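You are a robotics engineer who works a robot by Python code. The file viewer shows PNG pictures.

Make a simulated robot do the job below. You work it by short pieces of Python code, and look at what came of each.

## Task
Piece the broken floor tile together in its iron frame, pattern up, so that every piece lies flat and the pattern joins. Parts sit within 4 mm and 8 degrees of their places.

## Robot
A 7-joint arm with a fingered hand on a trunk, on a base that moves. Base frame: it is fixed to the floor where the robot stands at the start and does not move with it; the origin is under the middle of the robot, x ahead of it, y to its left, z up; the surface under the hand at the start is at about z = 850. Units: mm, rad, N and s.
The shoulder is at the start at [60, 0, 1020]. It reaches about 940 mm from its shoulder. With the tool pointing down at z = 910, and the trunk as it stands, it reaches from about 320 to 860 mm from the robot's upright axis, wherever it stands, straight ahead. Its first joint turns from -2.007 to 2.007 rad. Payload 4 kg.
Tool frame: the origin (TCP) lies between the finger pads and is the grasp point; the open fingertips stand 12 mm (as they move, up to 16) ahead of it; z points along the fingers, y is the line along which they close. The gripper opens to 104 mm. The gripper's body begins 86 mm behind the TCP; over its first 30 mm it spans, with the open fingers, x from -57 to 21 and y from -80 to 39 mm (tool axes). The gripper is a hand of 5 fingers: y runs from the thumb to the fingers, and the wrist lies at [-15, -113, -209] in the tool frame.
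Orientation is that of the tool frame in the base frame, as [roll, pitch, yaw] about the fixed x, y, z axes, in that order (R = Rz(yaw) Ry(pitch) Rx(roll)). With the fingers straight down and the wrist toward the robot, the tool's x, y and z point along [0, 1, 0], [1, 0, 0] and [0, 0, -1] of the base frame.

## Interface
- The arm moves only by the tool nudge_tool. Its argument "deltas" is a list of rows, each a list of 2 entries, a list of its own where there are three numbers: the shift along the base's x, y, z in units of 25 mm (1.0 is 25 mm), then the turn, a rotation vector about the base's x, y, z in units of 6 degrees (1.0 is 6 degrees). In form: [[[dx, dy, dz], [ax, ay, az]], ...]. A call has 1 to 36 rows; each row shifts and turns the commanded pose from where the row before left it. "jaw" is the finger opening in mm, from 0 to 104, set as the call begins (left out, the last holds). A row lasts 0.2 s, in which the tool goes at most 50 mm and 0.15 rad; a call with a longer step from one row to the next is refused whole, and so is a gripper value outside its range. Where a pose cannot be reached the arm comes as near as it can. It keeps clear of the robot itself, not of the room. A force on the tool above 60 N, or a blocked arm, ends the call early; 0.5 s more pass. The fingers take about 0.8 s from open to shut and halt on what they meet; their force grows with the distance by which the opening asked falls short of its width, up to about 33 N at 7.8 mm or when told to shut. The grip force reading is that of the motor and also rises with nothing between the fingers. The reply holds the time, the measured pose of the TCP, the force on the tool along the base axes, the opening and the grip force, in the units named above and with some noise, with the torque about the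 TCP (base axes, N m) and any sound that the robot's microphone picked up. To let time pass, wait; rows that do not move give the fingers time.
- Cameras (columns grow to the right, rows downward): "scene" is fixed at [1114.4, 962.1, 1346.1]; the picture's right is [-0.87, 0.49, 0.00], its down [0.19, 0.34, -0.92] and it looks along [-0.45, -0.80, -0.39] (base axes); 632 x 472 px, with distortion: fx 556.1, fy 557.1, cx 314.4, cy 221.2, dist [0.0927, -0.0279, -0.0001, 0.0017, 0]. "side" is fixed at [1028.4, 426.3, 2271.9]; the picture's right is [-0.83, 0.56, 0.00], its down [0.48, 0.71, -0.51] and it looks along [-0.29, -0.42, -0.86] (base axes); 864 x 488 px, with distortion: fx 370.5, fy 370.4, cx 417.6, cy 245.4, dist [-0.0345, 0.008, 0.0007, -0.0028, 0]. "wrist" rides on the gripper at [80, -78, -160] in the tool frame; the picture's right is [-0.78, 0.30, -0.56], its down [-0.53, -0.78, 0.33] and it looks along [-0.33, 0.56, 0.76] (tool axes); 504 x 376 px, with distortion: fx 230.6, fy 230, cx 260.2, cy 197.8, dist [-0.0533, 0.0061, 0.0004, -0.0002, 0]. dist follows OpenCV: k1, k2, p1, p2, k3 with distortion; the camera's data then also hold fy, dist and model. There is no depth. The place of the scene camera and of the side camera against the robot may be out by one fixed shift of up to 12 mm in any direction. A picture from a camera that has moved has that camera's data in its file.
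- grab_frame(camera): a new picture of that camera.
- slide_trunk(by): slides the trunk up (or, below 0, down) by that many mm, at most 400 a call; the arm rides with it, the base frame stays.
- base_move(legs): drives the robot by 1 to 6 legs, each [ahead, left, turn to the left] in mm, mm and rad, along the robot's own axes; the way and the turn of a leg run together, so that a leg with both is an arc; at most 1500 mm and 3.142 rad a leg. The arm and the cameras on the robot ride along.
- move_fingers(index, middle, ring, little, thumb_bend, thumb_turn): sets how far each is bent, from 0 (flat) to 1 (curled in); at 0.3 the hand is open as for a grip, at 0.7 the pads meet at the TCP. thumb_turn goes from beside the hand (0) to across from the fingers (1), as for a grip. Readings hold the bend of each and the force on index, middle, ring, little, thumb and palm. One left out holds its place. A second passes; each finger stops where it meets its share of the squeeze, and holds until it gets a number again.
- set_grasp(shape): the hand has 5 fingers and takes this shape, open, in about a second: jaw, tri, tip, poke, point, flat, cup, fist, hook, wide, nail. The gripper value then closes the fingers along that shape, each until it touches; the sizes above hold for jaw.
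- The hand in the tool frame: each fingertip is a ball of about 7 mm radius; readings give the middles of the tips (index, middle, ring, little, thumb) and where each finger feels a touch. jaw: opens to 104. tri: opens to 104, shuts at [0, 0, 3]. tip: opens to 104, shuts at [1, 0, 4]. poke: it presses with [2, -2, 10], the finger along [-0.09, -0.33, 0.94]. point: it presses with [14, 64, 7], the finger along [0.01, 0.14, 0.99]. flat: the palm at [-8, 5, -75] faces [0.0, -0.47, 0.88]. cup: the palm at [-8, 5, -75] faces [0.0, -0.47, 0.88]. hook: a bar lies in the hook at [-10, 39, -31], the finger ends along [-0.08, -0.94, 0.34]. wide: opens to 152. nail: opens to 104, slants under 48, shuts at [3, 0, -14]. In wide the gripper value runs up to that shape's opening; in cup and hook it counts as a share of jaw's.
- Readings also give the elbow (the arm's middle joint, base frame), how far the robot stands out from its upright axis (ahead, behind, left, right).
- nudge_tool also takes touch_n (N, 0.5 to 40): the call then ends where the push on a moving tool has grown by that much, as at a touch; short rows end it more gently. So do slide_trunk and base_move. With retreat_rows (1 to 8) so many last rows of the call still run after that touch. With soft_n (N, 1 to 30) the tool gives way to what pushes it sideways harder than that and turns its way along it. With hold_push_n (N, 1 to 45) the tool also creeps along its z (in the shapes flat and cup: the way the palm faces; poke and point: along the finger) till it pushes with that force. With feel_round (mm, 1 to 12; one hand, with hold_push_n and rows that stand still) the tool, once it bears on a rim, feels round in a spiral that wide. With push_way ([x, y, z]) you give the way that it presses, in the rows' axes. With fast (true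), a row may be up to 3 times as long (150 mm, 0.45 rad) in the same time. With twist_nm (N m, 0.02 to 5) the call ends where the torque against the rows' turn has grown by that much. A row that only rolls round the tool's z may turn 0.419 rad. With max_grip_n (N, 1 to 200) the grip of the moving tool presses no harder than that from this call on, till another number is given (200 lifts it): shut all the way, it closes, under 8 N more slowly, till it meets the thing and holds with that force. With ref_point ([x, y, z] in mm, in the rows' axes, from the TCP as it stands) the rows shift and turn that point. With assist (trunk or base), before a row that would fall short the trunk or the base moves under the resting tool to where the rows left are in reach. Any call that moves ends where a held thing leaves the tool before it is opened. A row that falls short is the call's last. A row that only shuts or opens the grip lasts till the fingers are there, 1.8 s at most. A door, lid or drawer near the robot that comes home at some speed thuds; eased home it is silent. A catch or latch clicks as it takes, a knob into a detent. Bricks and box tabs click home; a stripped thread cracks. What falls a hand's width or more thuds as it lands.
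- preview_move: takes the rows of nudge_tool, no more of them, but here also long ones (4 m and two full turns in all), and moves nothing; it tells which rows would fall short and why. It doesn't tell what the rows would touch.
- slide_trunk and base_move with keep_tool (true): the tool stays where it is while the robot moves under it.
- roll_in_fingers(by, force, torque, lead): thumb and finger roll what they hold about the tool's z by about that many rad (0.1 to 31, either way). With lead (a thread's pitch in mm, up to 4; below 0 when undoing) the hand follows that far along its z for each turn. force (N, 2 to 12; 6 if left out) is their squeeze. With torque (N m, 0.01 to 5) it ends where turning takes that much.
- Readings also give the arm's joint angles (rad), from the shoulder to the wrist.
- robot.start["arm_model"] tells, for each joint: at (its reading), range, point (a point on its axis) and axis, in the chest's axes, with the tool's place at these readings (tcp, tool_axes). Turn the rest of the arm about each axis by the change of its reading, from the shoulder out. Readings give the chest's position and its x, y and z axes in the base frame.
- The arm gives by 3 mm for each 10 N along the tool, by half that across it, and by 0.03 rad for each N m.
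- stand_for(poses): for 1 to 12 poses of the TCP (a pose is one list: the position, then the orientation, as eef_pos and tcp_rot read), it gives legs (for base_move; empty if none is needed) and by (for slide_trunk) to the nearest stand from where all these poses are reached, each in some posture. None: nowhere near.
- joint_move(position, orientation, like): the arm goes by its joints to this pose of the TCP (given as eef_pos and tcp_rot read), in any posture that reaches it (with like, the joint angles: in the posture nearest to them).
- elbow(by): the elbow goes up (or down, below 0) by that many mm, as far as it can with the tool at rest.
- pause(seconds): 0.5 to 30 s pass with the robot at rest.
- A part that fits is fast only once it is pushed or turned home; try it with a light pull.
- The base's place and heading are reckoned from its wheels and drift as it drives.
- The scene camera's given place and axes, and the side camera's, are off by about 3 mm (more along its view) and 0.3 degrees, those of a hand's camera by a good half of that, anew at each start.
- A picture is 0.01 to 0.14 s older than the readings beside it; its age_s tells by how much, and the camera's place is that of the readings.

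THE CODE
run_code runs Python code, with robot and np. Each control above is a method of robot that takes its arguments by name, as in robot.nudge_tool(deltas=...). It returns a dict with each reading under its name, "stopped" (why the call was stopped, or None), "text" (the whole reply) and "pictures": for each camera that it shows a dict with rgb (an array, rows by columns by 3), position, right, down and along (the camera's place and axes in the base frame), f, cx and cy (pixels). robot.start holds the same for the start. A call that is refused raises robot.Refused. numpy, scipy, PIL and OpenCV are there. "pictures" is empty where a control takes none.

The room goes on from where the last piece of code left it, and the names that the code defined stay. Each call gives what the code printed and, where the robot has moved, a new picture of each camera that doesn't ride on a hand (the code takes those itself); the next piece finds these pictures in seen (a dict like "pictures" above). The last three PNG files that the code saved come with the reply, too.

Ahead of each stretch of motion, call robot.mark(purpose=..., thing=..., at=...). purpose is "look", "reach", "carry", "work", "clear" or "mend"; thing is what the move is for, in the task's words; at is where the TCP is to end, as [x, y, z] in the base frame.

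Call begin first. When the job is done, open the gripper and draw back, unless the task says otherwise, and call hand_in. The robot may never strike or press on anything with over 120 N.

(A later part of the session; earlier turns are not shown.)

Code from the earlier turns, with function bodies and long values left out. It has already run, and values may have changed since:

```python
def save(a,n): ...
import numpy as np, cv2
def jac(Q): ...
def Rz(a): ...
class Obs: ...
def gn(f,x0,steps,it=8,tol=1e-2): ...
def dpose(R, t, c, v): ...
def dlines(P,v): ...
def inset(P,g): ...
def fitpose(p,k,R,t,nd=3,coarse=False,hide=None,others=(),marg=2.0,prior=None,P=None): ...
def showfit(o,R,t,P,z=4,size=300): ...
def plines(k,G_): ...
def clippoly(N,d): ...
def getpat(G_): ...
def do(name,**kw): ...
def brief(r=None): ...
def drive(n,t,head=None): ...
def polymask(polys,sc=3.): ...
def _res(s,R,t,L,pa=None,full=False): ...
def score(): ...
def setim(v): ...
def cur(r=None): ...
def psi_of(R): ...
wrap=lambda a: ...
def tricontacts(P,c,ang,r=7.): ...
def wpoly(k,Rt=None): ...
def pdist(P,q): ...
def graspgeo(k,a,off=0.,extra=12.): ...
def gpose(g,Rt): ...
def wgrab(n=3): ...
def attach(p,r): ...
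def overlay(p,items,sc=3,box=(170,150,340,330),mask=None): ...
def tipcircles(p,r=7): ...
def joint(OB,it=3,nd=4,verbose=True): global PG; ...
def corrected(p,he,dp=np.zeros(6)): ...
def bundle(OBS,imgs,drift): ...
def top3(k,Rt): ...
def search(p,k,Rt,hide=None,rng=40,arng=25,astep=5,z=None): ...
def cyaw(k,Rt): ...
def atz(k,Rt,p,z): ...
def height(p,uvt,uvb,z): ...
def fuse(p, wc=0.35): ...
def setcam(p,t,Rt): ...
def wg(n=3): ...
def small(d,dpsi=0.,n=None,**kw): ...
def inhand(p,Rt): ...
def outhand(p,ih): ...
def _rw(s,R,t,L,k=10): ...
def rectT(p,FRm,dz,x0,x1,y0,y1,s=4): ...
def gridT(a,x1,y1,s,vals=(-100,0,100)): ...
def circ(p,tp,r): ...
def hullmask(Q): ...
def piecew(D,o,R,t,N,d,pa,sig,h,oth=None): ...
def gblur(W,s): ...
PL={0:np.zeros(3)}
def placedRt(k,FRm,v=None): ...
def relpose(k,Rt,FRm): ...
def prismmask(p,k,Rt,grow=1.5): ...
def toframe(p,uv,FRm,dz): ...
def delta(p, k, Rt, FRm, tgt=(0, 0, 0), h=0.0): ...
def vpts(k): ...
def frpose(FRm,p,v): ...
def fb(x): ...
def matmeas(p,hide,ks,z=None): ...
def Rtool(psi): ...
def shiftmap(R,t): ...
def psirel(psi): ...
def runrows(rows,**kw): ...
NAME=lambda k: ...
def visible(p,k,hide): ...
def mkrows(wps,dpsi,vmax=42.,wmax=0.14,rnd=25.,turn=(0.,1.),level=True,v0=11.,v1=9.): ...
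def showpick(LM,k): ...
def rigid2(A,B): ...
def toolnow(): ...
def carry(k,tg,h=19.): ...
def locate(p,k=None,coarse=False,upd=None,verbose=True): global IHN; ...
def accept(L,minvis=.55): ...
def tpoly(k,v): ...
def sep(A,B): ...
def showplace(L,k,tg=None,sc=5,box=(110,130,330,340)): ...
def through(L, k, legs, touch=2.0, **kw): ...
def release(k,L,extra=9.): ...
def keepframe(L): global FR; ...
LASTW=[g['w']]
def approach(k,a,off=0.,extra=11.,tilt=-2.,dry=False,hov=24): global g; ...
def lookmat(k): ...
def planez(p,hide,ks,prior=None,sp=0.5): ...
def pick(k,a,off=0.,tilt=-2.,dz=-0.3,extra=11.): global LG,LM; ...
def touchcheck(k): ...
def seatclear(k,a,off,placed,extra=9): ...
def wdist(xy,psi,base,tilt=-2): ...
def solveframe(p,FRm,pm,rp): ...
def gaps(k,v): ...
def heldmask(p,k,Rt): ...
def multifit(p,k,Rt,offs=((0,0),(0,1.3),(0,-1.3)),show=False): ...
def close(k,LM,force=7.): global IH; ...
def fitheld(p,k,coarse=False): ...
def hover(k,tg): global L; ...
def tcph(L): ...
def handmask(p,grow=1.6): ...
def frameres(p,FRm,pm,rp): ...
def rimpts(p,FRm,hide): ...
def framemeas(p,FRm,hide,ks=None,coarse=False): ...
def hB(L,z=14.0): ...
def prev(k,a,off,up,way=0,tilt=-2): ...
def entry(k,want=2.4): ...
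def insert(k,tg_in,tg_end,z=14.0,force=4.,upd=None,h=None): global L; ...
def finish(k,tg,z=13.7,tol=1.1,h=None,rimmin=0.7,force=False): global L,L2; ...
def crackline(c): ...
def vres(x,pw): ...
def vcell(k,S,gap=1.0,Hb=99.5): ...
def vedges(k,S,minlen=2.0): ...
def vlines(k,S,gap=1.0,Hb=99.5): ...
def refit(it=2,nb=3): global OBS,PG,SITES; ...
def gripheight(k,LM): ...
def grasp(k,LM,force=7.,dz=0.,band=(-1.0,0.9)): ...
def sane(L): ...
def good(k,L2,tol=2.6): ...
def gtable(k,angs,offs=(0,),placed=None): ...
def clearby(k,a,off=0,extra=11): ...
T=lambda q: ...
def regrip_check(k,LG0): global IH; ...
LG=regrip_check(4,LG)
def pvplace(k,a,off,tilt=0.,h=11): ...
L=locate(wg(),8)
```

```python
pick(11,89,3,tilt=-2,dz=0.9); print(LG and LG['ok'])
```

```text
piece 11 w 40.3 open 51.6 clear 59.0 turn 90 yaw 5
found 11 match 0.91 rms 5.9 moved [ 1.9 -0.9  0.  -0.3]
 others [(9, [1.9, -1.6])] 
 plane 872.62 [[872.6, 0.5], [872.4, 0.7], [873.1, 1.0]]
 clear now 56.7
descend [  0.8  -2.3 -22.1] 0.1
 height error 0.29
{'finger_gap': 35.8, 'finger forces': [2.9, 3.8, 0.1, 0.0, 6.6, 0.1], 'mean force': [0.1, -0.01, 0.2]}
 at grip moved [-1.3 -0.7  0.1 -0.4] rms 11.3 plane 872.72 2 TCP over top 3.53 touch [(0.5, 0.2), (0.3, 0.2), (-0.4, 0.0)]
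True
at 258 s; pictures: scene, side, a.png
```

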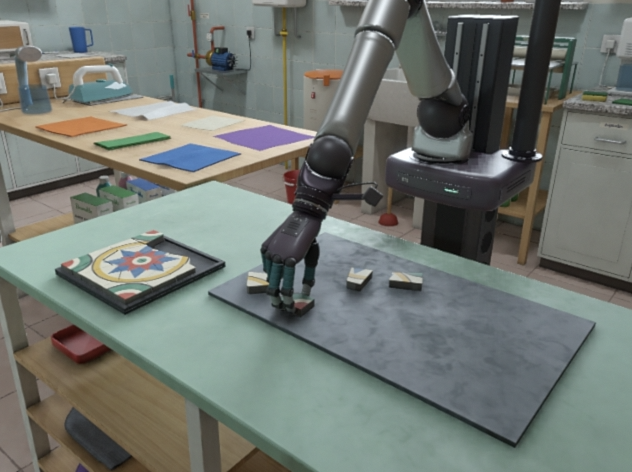

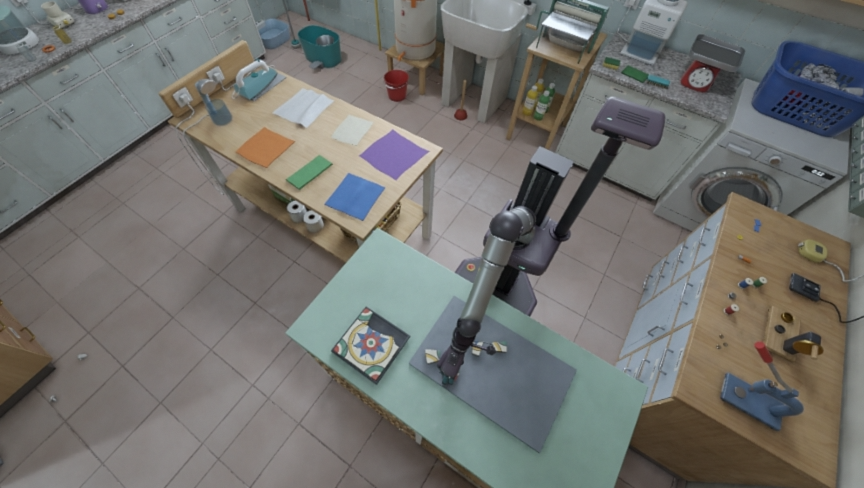

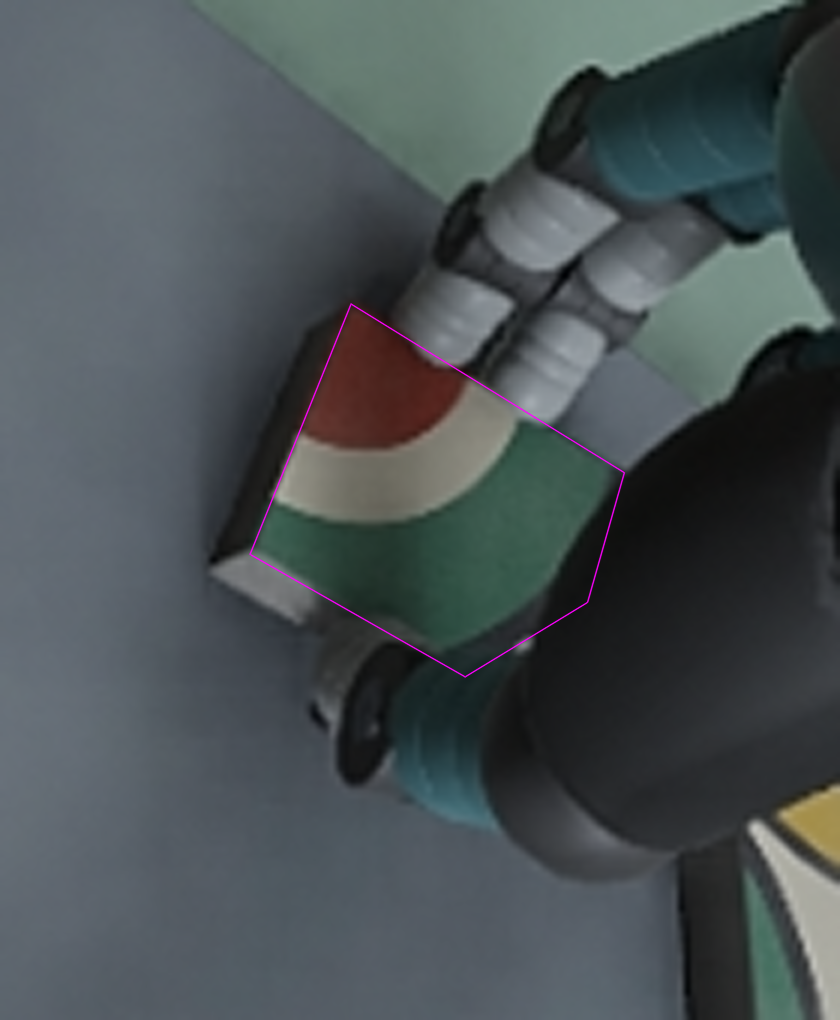

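```python
tg=entry(11); print(tg,gaps(11,tg),gaps(11,(-0.3,0.6,0)))
hover(11,tg)
if sane(L):
    r=through(L,11,[(tg,16.5,1),(tg,7.0,2),((-0.4,0.5,0),6.5,1)],touch=2.0)
    L=locate(wg(),11); accept(L); keepframe(L); print(gaps(11,L['v']),'TCP over tops',round(tcph(L),1)); save(showplace(L,11),'a.png')
```

```text
(np.float64(-2.0), np.float64(1.5), 0.0) {14: 4.1, 4: 2.4, 'near': -0.5, 'left': 0.0} {14: 2.4, 4: 0.5, 'near': 1.2, 'left': 0.9}
carry turn 85 to yaw 89
{'eef_pos': [838.3, 22.7, 897.7], 'finger_gap': 36.7, 'finger forces': [2.7, 3.9, 0.1, 0.1, 6.4, 0.1], 'joint angles': [0.693, 1.449, 1.267, 0.527, -0.579, 1.658, -1.738]}
 in hand moved [-0.85 -0.31 -0.01] turned [-0.2  0.6 -1. ] rms 6.8
 frame fit [1.46 0.64 1.86] [ 0.0001 -0.0079  0.0027] rim pts 32 res 0.46
 placed 13: -0.3 1.3 0.0d (e6 v1.0); 3: -0.0 1.4 -0.4d (e7 v0.6); 0: 0.7 -0.2 -0.1d (e8 v0.7); 4: -0.5 0.7 -0.7d (e8 v0.4); 15: 0.0 1.7 -0.3d (e9 v0.2); 12: -0.4 1.0 -0.8d (e8 v0.2); 17: 0.9 0.7 0.3d (e7 v0.4)
 held at [-2.76 -1.41] 1.24 h 20.16
{14: 4.8, 4: 0.9, 'near': -1.7, 'left': 2.3} {14: 4.1, 4: 2.4, 'near': -0.5, 'left': 0.0} TCP over tops 23.7
{'eef_pos': [838.5, 26.7, 881.5], 'finger_gap': 35.4, 'contact_force': [0.7, 0.3, -0.1], 'finger forces': [2.8, 3.6, 0.0, 0.0, 6.3, 0.1], 'touch': [[8.2, 17.5, 3.7], [-8.4, 18.5, 4.1], None, None, [-0.9, -21.8, 2.8]]}
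 in hand moved [-0.6  -0.55 -0.02] turned [-0.4  0.2 -0.6] rms 7.5
 frame fit [1.43 0.23 0.85] [-0.0009 -0.0035  0.0023] rim pts 31 res 0.24
 placed 13: -0.3 1.3 0.1d (e5 v1.0); 3: 0.1 1.4 -0.3d (e5 v0.5); 4: -0.5 0.8 -0.8d (e6 v0.5); 0: 0.6 -0.4 -0.1d (e8 v0.4); 17: 0.6 0.8 0.3d (e6 v0.4); 12: -0.6 0.9 -1.0d (e8 v0.1); 15: 0.1 1.9 0.4d (e7 v0.1)
 held at [-2.    2.32] -0.08 h 5.31
{14: 4.1, 4: 2.9, 'near': -0.5, 'left': -0.8} TCP over tops 8.8
at 264 s; pictures: scene, side, a.png
```

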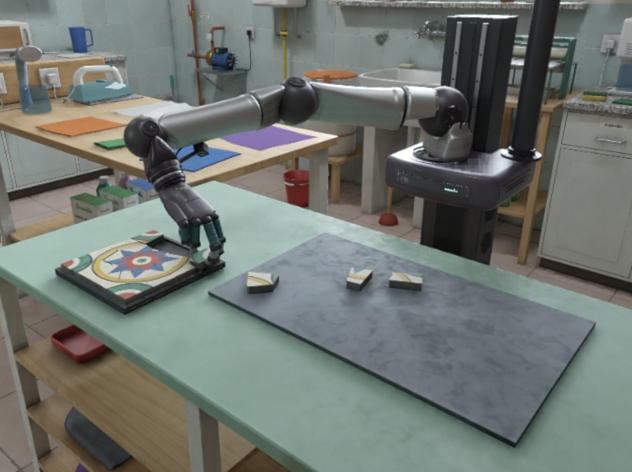

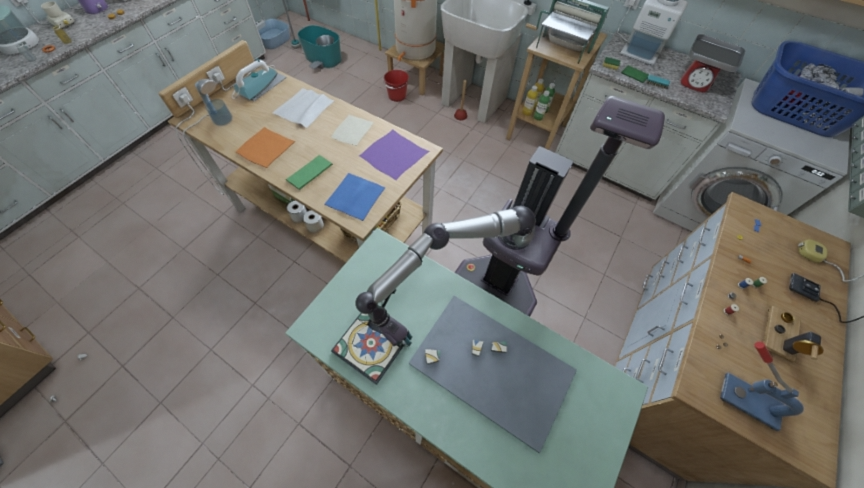

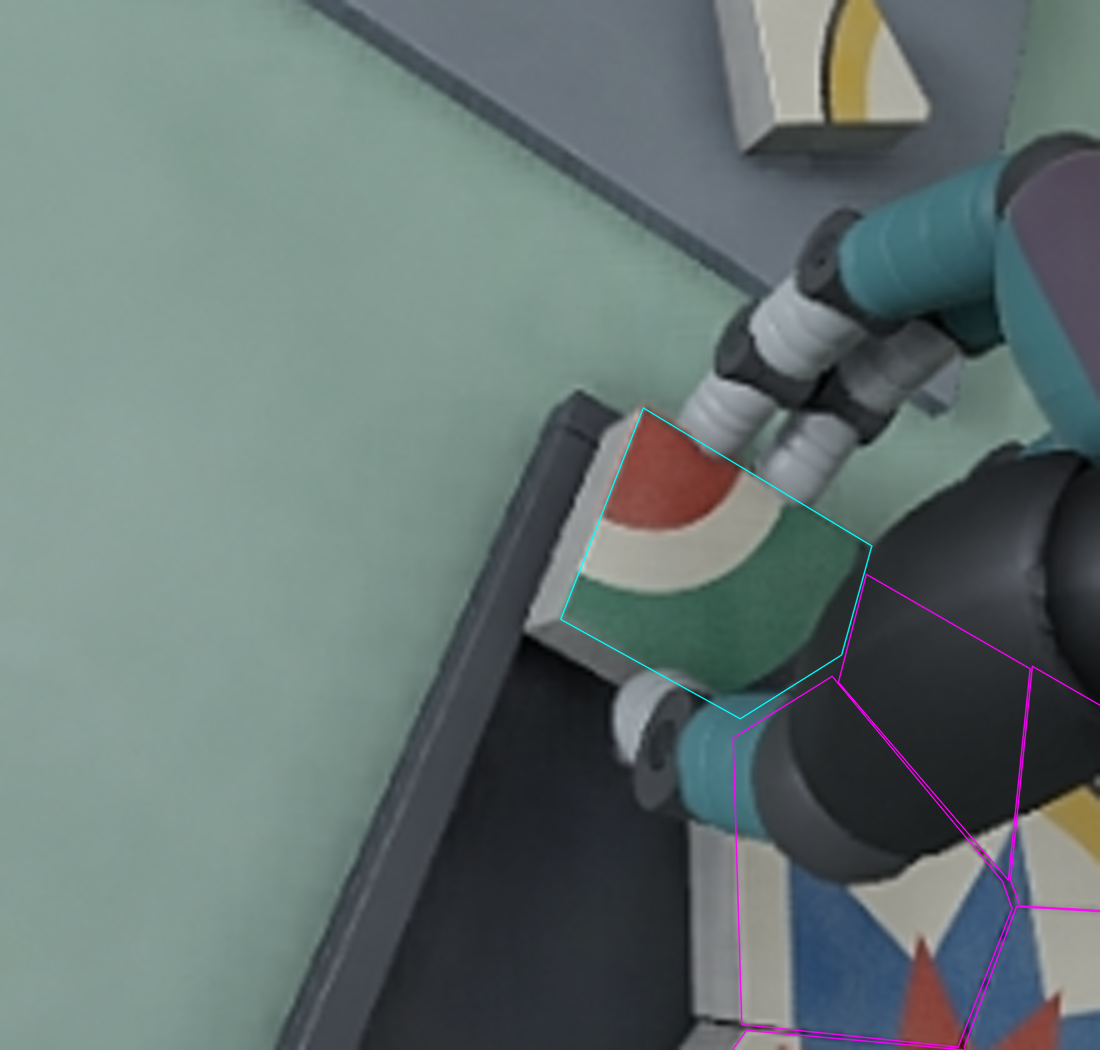

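```python
r=through(L,11,[((0.0,0.2,0),5.8,1),((0.0,0.2,0),5.0,1),((0.0,0.3,0),1.0,2)],touch=1.6)
L=locate(wg(),11); accept(L); keepframe(L); print(gaps(11,L['v']),'TCP over tops',round(tcph(L),1)); save(showplace(L,11),'a.png')
```

```text
{'eef_pos': [840.5, 25.8, 878.0], 'finger_gap': 35.2, 'contact_force': [0.6, -0.2, -0.6], 'finger forces': [2.1, 4.0, 0.0, 0.1, 6.7, 0.0], 'touch': [[9.5, 17.3, 4.0], [-8.5, 19.1, 4.0], None, None, [-0.1, -21.3, 2.9]]}
 in hand moved [-0.54 -0.64 -0.01] turned [-0.3  0.4 -0.7] rms 9.9
 frame fit [ 0.94  0.62 -0.02] [ 0.0001 -0.0055  0.0017] rim pts 32 res 0.31
 placed 13: -0.4 1.3 0.1d (e6 v1.0); 3: 0.1 1.4 -0.1d (e7 v0.5); 4: -0.5 0.9 -1.0d (e8 v0.4); 0: 0.7 -0.4 -0.3d (e12 v0.4); 12: -0.7 0.7 -1.2d (e8 v0.2); 17: 0.7 0.8 0.0d (e5 v0.4); 15: 0.0 1.6 -0.1d (e9 v0.2)
 held at [-0.25  0.78] 0.0 h 1.64
{14: 2.3, 4: 0.6, 'near': 1.2, 'left': 0.7} TCP over tops 5.2
at 265 s; pictures: scene, side, a.png
```

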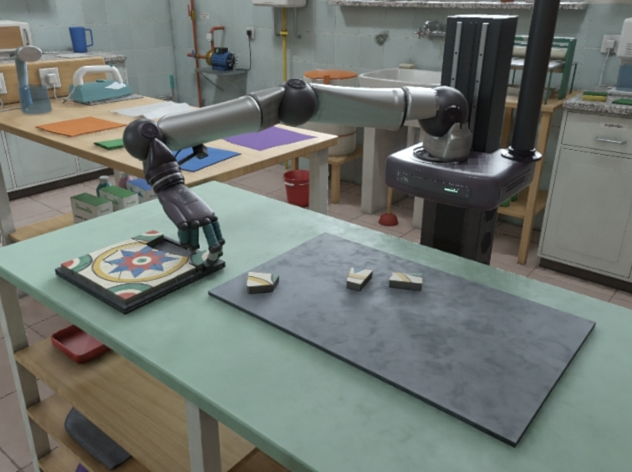

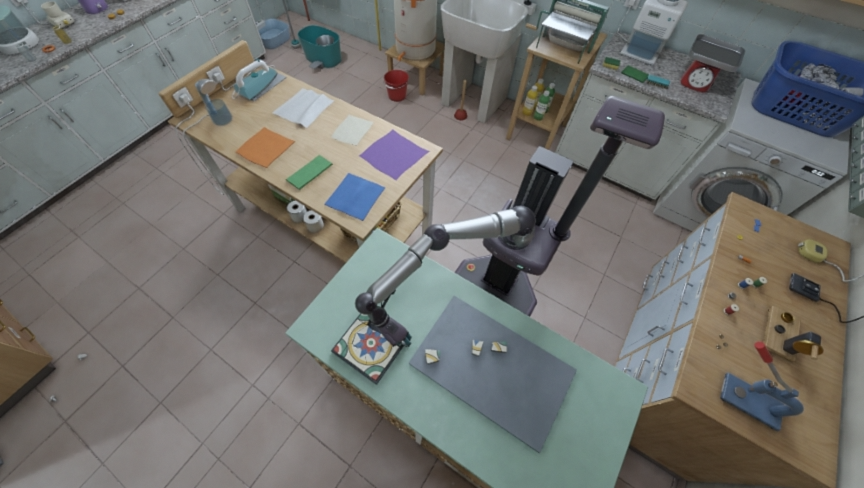

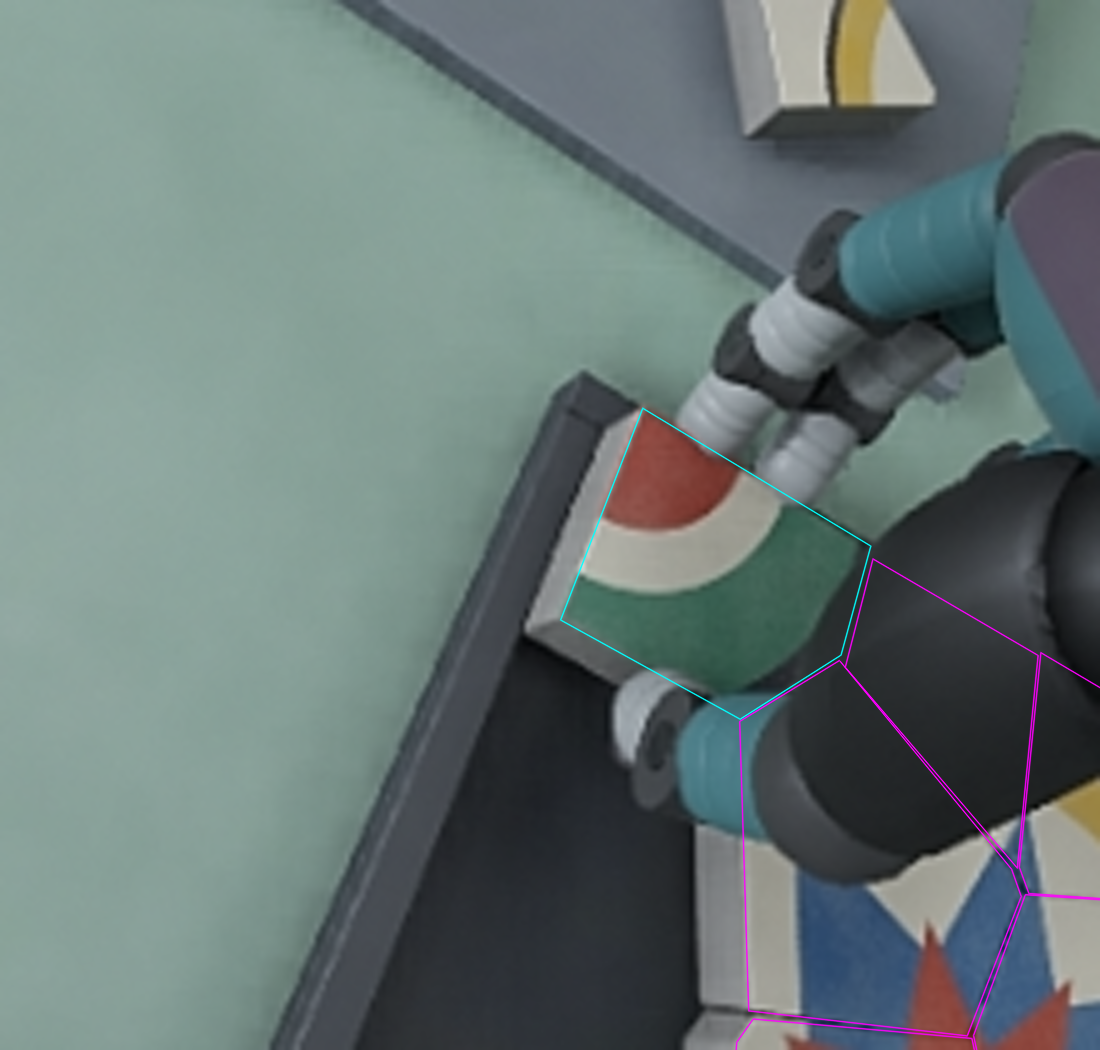

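```python
finish(11,None,rimmin=0.)
gtable(5,[276],(-2,0)); pvplace(5,276,-2,h=1)
```

```text
{14: 2.3, 4: 0.6, 'near': 1.2, 'left': 0.7} TCP over tops 5.2
 frame fit [ 0.66  0.42 -0.39] [ 0.0014 -0.0052  0.0005] rim pts 33 res 0.34
 placed 13: -0.4 1.3 0.0d (e6 v1.0); 3: 0.1 1.4 -0.1d (e7 v0.5); 4: -0.5 1.0 -1.1d (e8 v0.4); 0: 0.7 -0.5 -0.4d (e11 v0.4); 12: -0.9 0.8 -1.0d (e8 v0.2); 17: 0.7 0.8 -0.1d (e5 v0.4); 15: 0.0 1.6 -0.0d (e8 v0.2); 11: -0.8 0.4 -0.5d (e5 v0.9)
 release shift [-0.57 -0.43] -0.5 {14: 2.7, 4: 0.8, 'near': 0.5, 'left': 0.9}
5 276 -2 w 32.6 clear 18.0 ct [(24.0, -6.6, 1.0, 19.3), (21.9, -6.6, 1.0, 19.4), (23.7, -7.9, 3.0, 24.2)] seat [np.float64(11.3), np.float64(14.7), np.float64(18.9)] yaw 108
5 276 0 w 33.1 clear 17.7 ct [(24.2, -6.6, 1.0, 17.3), (22.2, -6.6, 1.0, 21.4), (24.0, -7.9, 3.0, 22.2)] seat [np.float64(9.3), np.float64(14.4), np.float64(16.9)] yaw 108
5 276 pick yaw 108 place yaw -84 [877. -56. 876.] every row is in reach
fingertips at the last pose, as now bent (base frame): [[900.0, -80.0, 871.0], [884.0, -89.0, 871.0], [853.0, -61.0, 931.0], [842.0, -66.0, 937.0], [863.0, -27.0, 872.0]]
at 267 s; pictures: scene, side, a.png
```

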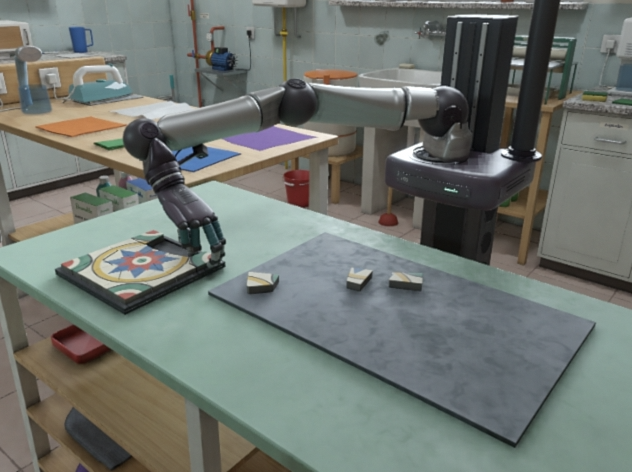

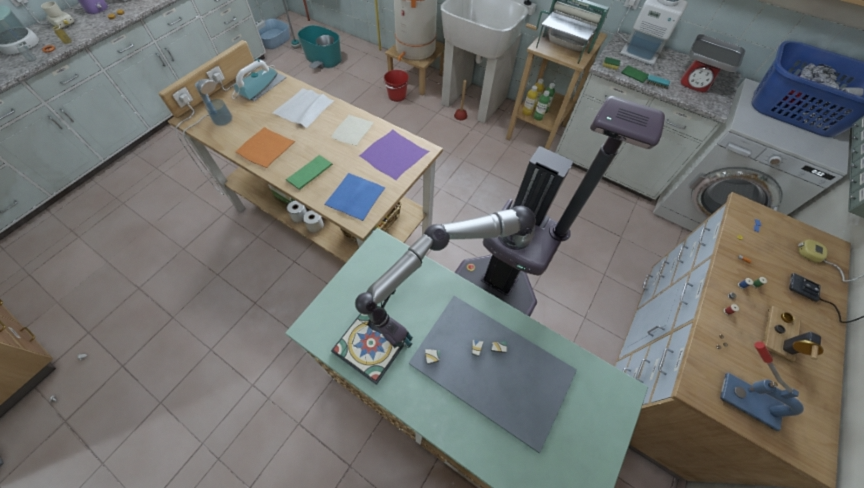

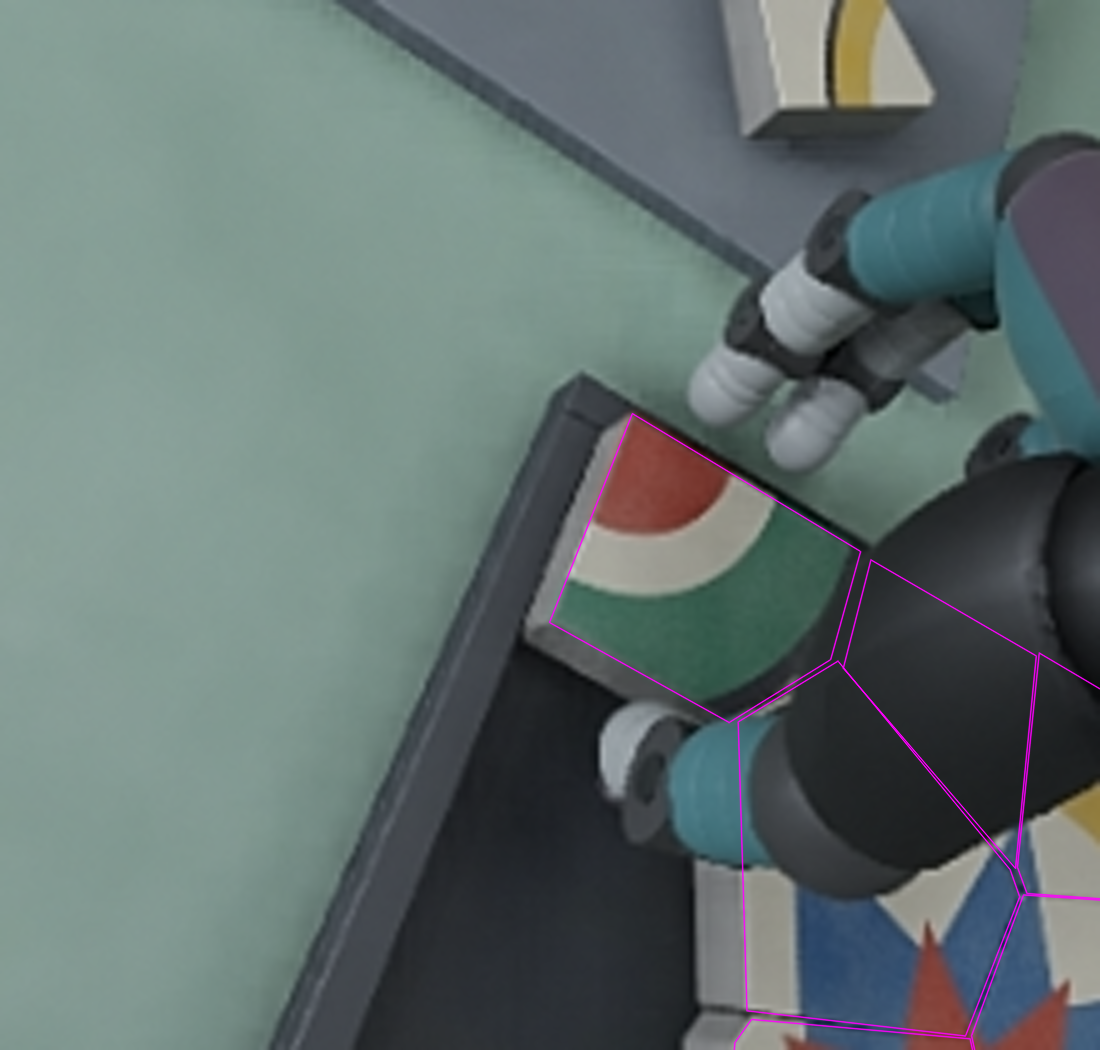

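```python
pick(5,276,-1,tilt=0,dz=0.0); print(LG and LG['ok'])
```

```text
piece 5 w 32.9 open 45.9 clear 17.9 turn 20 yaw 108
found 5 match 0.95 rms 5.6 moved [ 1.2  2.3  0.  -0.1]
 others [(6, [0.6, 3.1])] 
 plane 872.48 [[872.6, 0.5], [872.1, 0.7], [872.7, 1.0]]
 clear now 18.7
descend [ -0.9   1.1 -25.3] 0.0
 height error -1.28
 height error -0.38
{'finger_gap': 27.0, 'finger forces': [4.9, 2.4, 0.1, 0.0, 7.3, 0.1], 'mean force': [-0.2, 0.2, -0.02]}
 at grip moved [ 0.7 -2.2 -0.2  1.9] rms 11.2 plane 872.45 2 TCP over top 1.37 touch [(-0.1, -2.5), (0.2, -2.9), (-0.2, -1.3)]
True
at 274 s; pictures: scene, side, a.png
```

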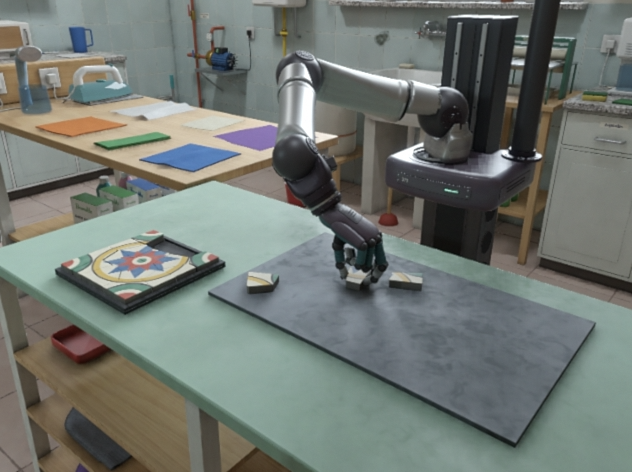

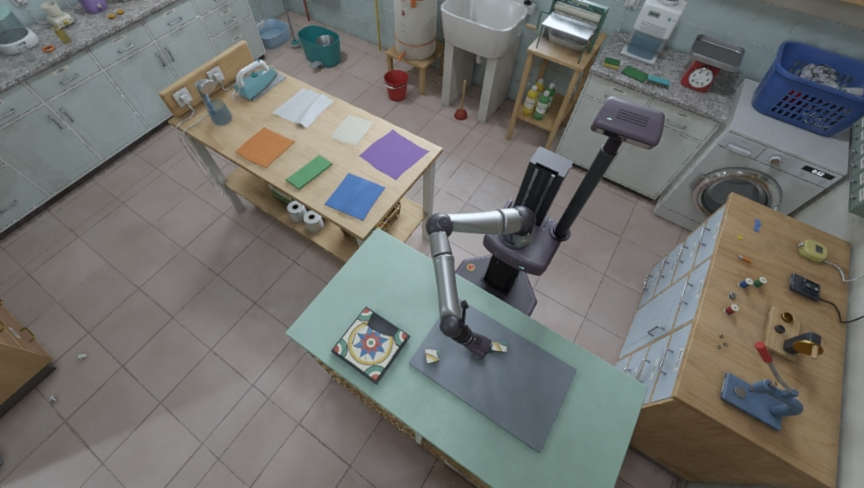

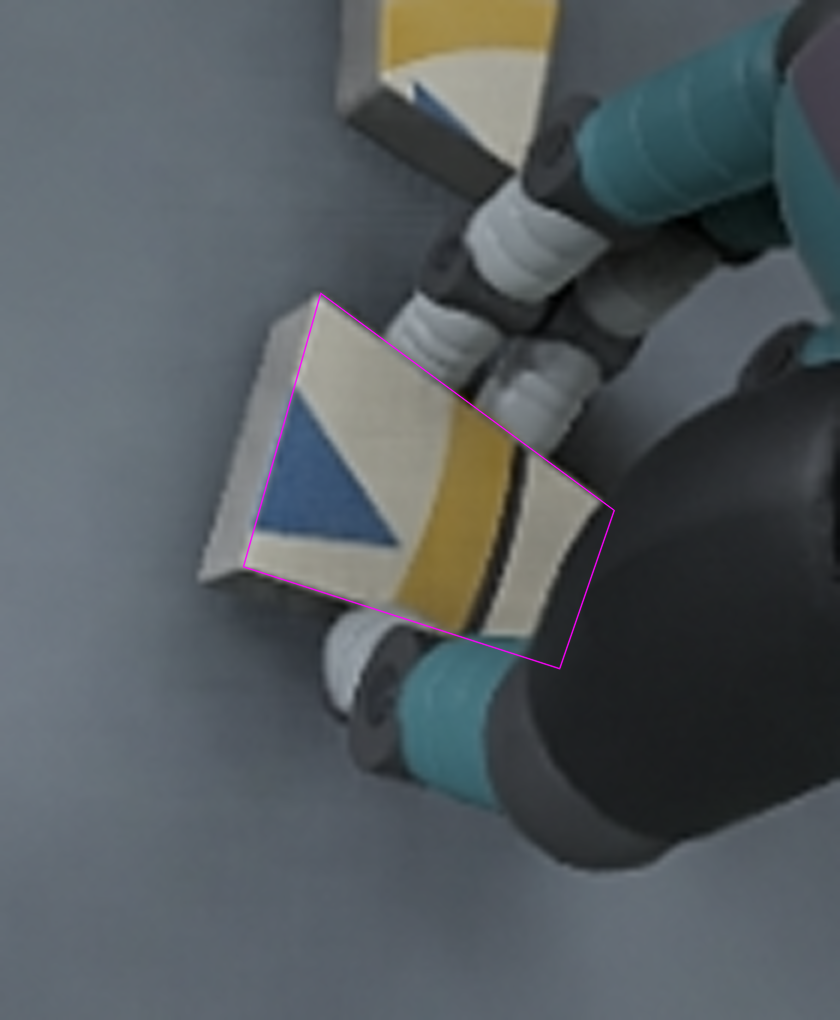

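```python
tg=(-1.8,-0.3,0.); print(gaps(5,tg),gaps(5,(0.1,-0.2,0)))
hover(5,tg)
if sane(L):
    r=through(L,5,[(tg,16.5,1),(tg,7.5,2),((0.0,-0.2,0),6.5,1)],touch=2.0)
    L=locate(wg(),5); accept(L); keepframe(L); print(gaps(5,L['v']),'TCP over tops',round(tcph(L),1)); save(showplace(L,5),'a.png')
```

```text
{4: 5.7, 3: 3.0, 18: 2.8, 'near': -0.3} {4: 5.9, 3: 1.1, 18: 0.9, 'near': 1.6}
carry turn -194 to yaw -86
{'eef_pos': [880.0, -58.7, 894.0], 'finger_gap': 26.0, 'finger forces': [4.9, 2.4, 0.0, 0.0, 7.3, 0.1], 'joint angles': [0.01, 1.028, -0.476, 1.086, -0.269, 0.895, 1.419]}
 in hand moved [ 0.35 -0.12  0.28] turned [ 0.9 -0.4 -0.2] rms 9.0
 frame fit [-0.48 -0.25 -1.16] [ 0.0008 -0.0047  0.0025] rim pts 47 res 1.07
 placed 13: -0.5 1.2 -0.0d (e6 v1.0); 17: 0.5 0.9 -0.1d (e7 v0.9); 12: -0.4 0.0 -0.5d (e8 v1.0); 4: -0.7 0.9 -0.7d (e7 v1.0); 14: 1.0 -0.1 0.1d (e7 v1.0); 11: -1.0 1.1 0.1d (e8 v0.6); 3: 0.0 1.3 -0.3d (e6 v1.0); 15: 0.3 1.4 0.0d (e7 v1.0); 16: 0.1 0.5 0.1d (e10 v1.0); 18: -0.3 1.3 -0.1d (e8 v1.0); 10: -0.7 1.8 0.6d (e8 v1.0); 7: 0.7 -0.1 -0.0d (e8 v1.0); 1: 1.1 -0.4 -0.1d (e8 v1.0); 2: 1.6 0.1 -1.9d (e9 v1.0); 8: 0.4 -1.0 0.8d (e13 v0.4)
 held at [ 0.89 -0.75] 0.13 h 20.45
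{4: 6.8, 3: 0.4, 18: 0.2, 'near': 2.4} {4: 5.9, 3: 3.0, 18: 2.9, 'near': -0.3} TCP over tops 22.1
{'eef_pos': [877.1, -59.2, 880.6], 'finger_gap': 27.0, 'contact_force': [-0.3, 0.8, -1.2], 'finger forces': [5.5, 2.2, 0.1, 0.0, 7.9, 0.0], 'touch': [[9.6, 14.6, 3.9], [-8.3, 12.7, 3.1], None, None, [0.6, -19.2, 3.3]]}
 in hand moved [0.69 0.03 0.32] turned [ 1.  -0.3  0.9] rms 9.4
 frame fit [-0.96 -0.85 -0.93] [ 0.0023 -0.0029  0.0025] rim pts 36 res 0.39
 placed 13: -0.5 1.2 -0.0d (e6 v1.0); 17: 0.5 0.9 -0.1d (e6 v0.9); 12: -0.3 0.0 -0.4d (e11 v1.0); 4: -0.7 1.0 -0.7d (e6 v1.0); 14: 1.0 -0.1 0.1d (e7 v1.0); 11: -1.1 1.1 0.1d (e7 v0.6); 3: 0.0 1.3 -0.3d (e7 v0.9); 15: 0.3 1.4 -0.0d (e7 v1.0); 16: 0.1 0.4 0.0d (e10 v1.0); 18: -0.2 1.3 -0.1d (e9 v1.0); 10: -0.7 1.8 0.6d (e8 v1.0); 7: 0.8 -0.1 -0.3d (e7 v1.0); 1: 1.1 -0.4 -0.1d (e9 v1.0); 2: 1.7 -0.0 -1.8d (e9 v1.0); 8: 0.2 -0.8 0.4d (e10 v0.4)
 held at [-0.65  0.89] -0.89 h 6.75
{4: 5.3, 3: 1.6, 18: 2.2, 'near': 0.6} TCP over tops 8.4
at 282 s; pictures: scene, side, a.png
```

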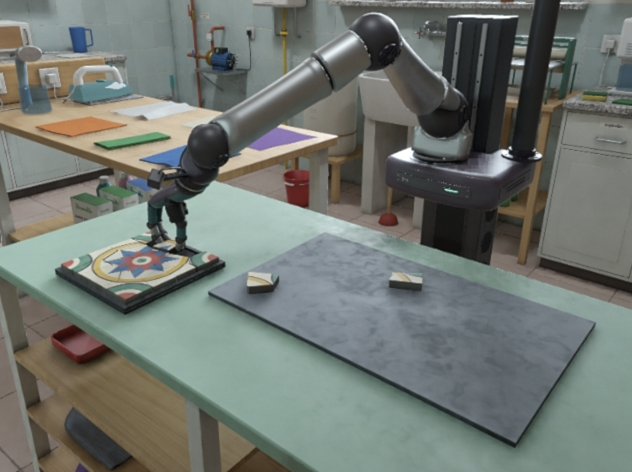

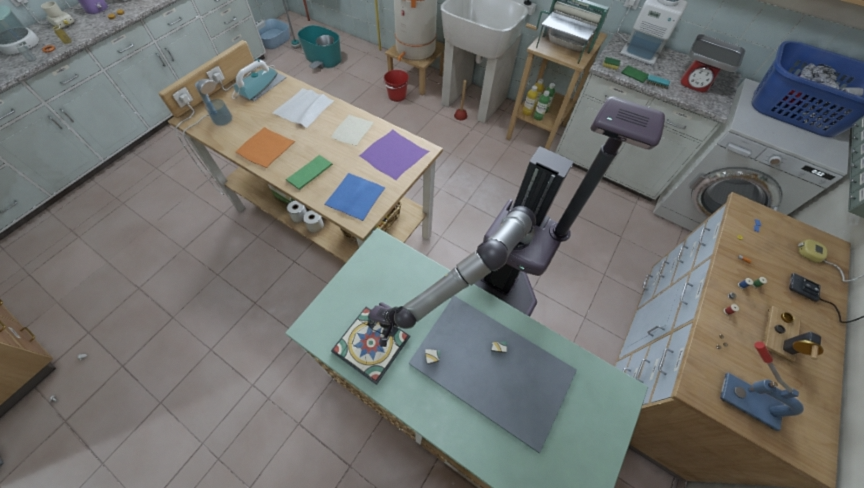

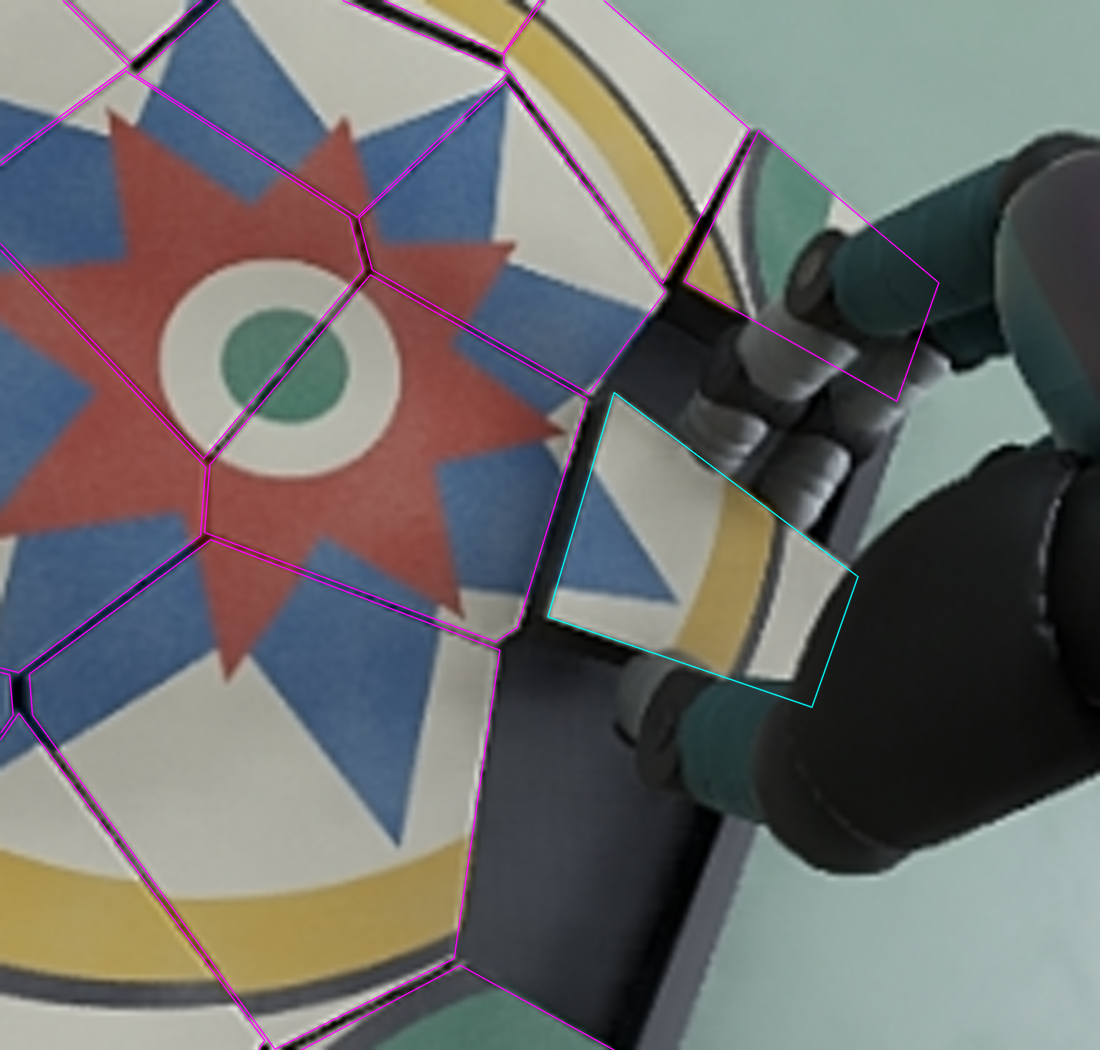

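```python
r=through(L,5,[((0.2,0.1,0),5.3,1),((0.1,0.0,0),0.6,2)],touch=1.6)
L=locate(wg(),5); accept(L); keepframe(L); print(gaps(5,L['v']),'TCP over tops',round(tcph(L),1)); save(showplace(L,5),'a.png')
if np.abs(L['v'][:2]-[0,0]).max()<0.85 and abs(L['v'][2])<0.016 and L['h']<2.5: finish(5,None,rimmin=0.)
```

```text
{'eef_pos': [878.5, -58.6, 873.3], 'finger_gap': 26.8, 'contact_force': [-0.5, -0.4, 0.4], 'finger forces': [5.3, 1.9, 0.0, 0.0, 7.6, 0.0], 'touch': [[8.4, 14.3, 4.8], [-8.9, 12.8, 3.7], None, None, [0.7, -18.9, 3.6]]}
 in hand moved [ 0.3  -0.06  0.27] turned [0.8 0.5 1. ] rms 16.5
 frame fit [-0.99  0.02 -0.95] [-0.0019 -0.0026  0.0033] rim pts 33 res 0.35
 placed 13: -0.4 1.2 -0.1d (e6 v1.0); 17: 0.5 0.9 -0.1d (e6 v0.8); 12: -0.3 0.0 -0.4d (e8 v1.0); 4: -0.7 1.0 -0.7d (e6 v1.0); 14: 1.0 -0.1 0.1d (e6 v1.0); 15: 0.3 1.4 -0.0d (e6 v1.0); 3: -0.0 1.3 -0.3d (e7 v0.9); 11: -1.1 1.1 0.0d (e7 v0.5); 16: 0.2 0.4 0.1d (e9 v1.0); 18: -0.2 1.2 -0.1d (e9 v1.0); 10: -0.6 1.7 0.7d (e8 v1.0); 7: 0.9 -0.2 -0.2d (e7 v1.0); 1: 1.1 -0.5 -0.0d (e9 v1.0); 2: 1.7 -0.1 -1.9d (e9 v1.0); 8: 0.2 -0.9 0.2d (e10 v0.3)
 held at [ 0.07 -0.39] -0.41 h 0.71
{4: 6.5, 3: 1.2, 18: 1.2, 'near': 1.5} TCP over tops 2.3
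{4: 6.5, 3: 1.2, 18: 1.2, 'near': 1.5} TCP over tops 2.3
 frame fit [-1.88  0.12  0.19] [-0.0009 -0.0026  0.0027] rim pts 32 res 0.34
 placed 13: -0.4 1.2 -0.0d (e6 v1.0); 17: 0.4 1.0 -0.1d (e6 v0.8); 12: -0.3 -0.0 -0.4d (e8 v1.0); 4: -0.7 1.0 -0.7d (e6 v1.0); 14: 1.1 -0.1 0.1d (e6 v1.0); 3: -0.0 1.3 -0.3d (e8 v1.0); 15: 0.3 1.4 0.0d (e6 v1.0); 11: -1.1 1.1 -0.2d (e7 v0.5); 16: 0.2 0.4 0.1d (e9 v1.0); 18: -0.2 1.2 -0.1d (e9 v1.0); 10: -0.6 1.7 0.8d (e8 v1.0); 7: 0.8 -0.2 -0.3d (e6 v1.0); 1: 1.2 -0.5 0.0d (e9 v1.0); 2: 1.7 -0.2 -1.8d (e9 v1.0); 8: 0.2 -1.0 0.1d (e11 v0.2); 5: -0.1 -0.7 -0.2d (e6 v0.9)
 release shift [-0.15 -0.29] 0.2 {4: 6.7, 3: 1.4, 18: 1.2, 'near': 1.4}
at 284 s; pictures: scene, side, a.png
```

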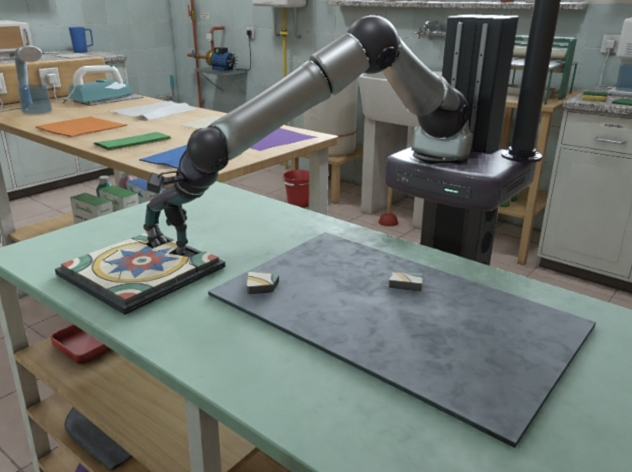

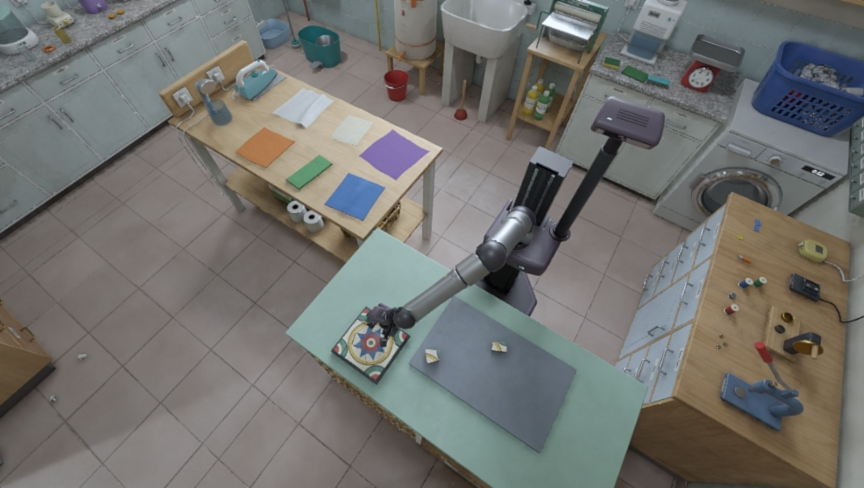

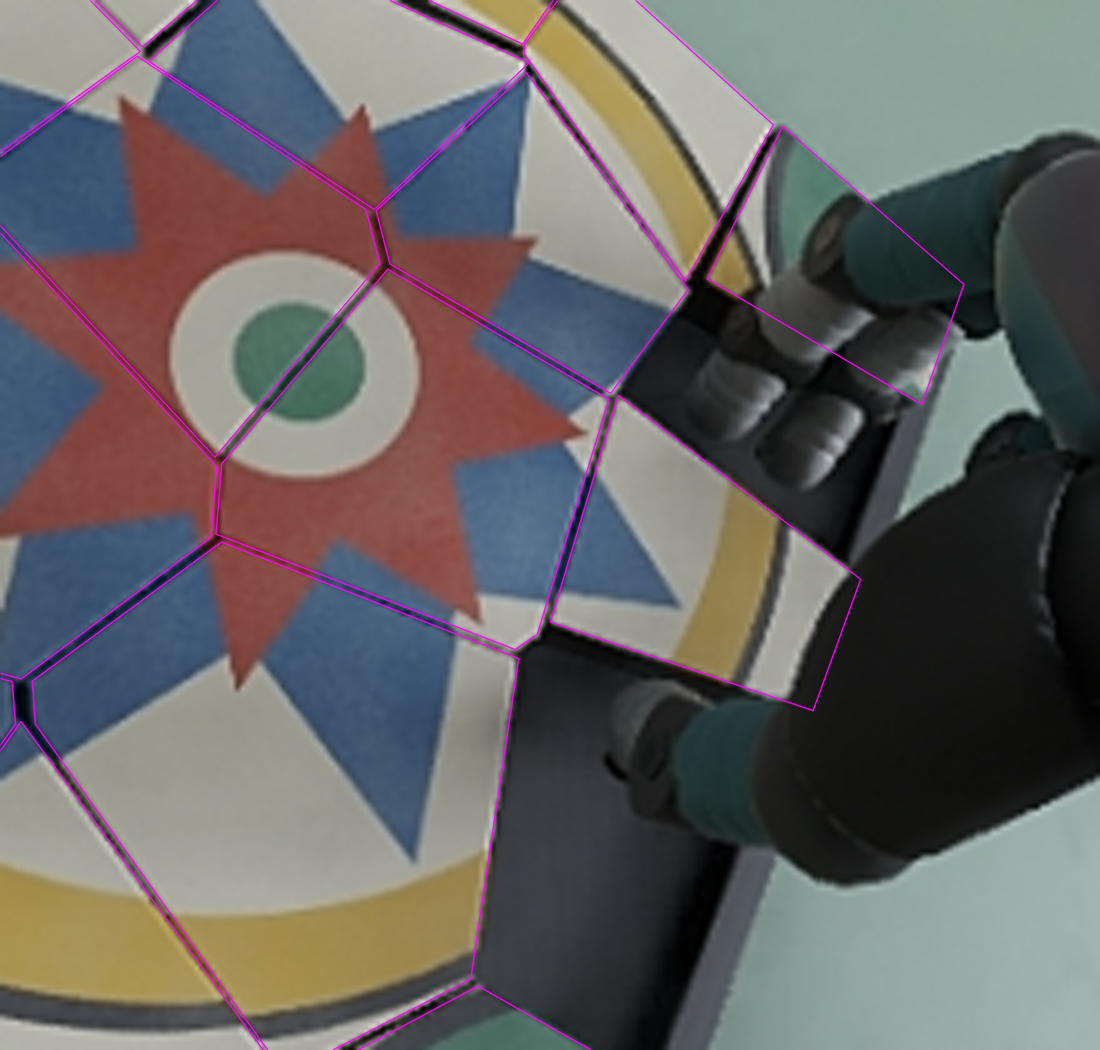

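```python
gtable(6,[356,358],(2,3))
LASTW[0]=99
pick(6,357,2.5,tilt=-2,dz=1.0); print(LG and LG['ok'])
```

```text
6 356 2 w 55.0 clear 180.2 ct [(36.0, -2.4, 2.0, 7.8), (35.3, -2.4, 2.0, 3.6), (33.4, -4.0, 0.0, 13.2)] seat [np.float64(-17.2), np.float64(-12.5), np.float64(8.2)] yaw -67
6 356 3 w 55.1 clear 180.0 ct [(36.1, -2.4, 2.0, 6.8), (35.3, -2.4, 2.0, 4.6), (33.4, -4.0, 0.0, 12.2)] seat [np.float64(-16.2), np.float64(-13.5), np.float64(7.2)] yaw -67
6 358 2 w 55.0 clear 179.9 ct [(36.5, -4.4, 2.0, 6.5), (35.1, -4.4, 2.0, 4.8), (33.3, -2.0, 0.0, 14.4)] seat [np.float64(-15.7), np.float64(-14.0), np.float64(9.2)] yaw -65
6 358 3 w 55.1 clear 179.6 ct [(36.5, -4.4, 2.0, 5.5), (35.2, -4.4, 2.0, 5.8), (33.3, -2.0, 0.0, 13.4)] seat [np.float64(-14.7), np.float64(-15.0), np.float64(8.3)] yaw -65
piece 6 w 55.1 open 67.1 clear 179.9 turn 20 yaw -66
found 6 match 0.86 rms 4.7 moved [-0.7 -1.6  0.   0.1]
 others [(9, [-2.2, 1.5])] 
 plane 872.36 [[872.6, 0.5], [871.5, 0.8]]
 clear now 177.9
descend [ -3.   -2.  -21.2] -0.1
 height error 3.32
 height error -0.14
{'finger_gap': 49.3, 'finger forces': [2.9, 2.6, 0.1, 0.0, 5.9, 0.0], 'mean force': [-0.03, -0.09, 0.1]}
 at grip moved [-2.8  2.4 -0.1  0.8] rms 7.1 plane 872.48 1 TCP over top 2.47 touch [(-0.8, -0.4), (0.5, -0.5), (-0.0, -1.5)]
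True
at 292 s; pictures: scene, side, a.png
```

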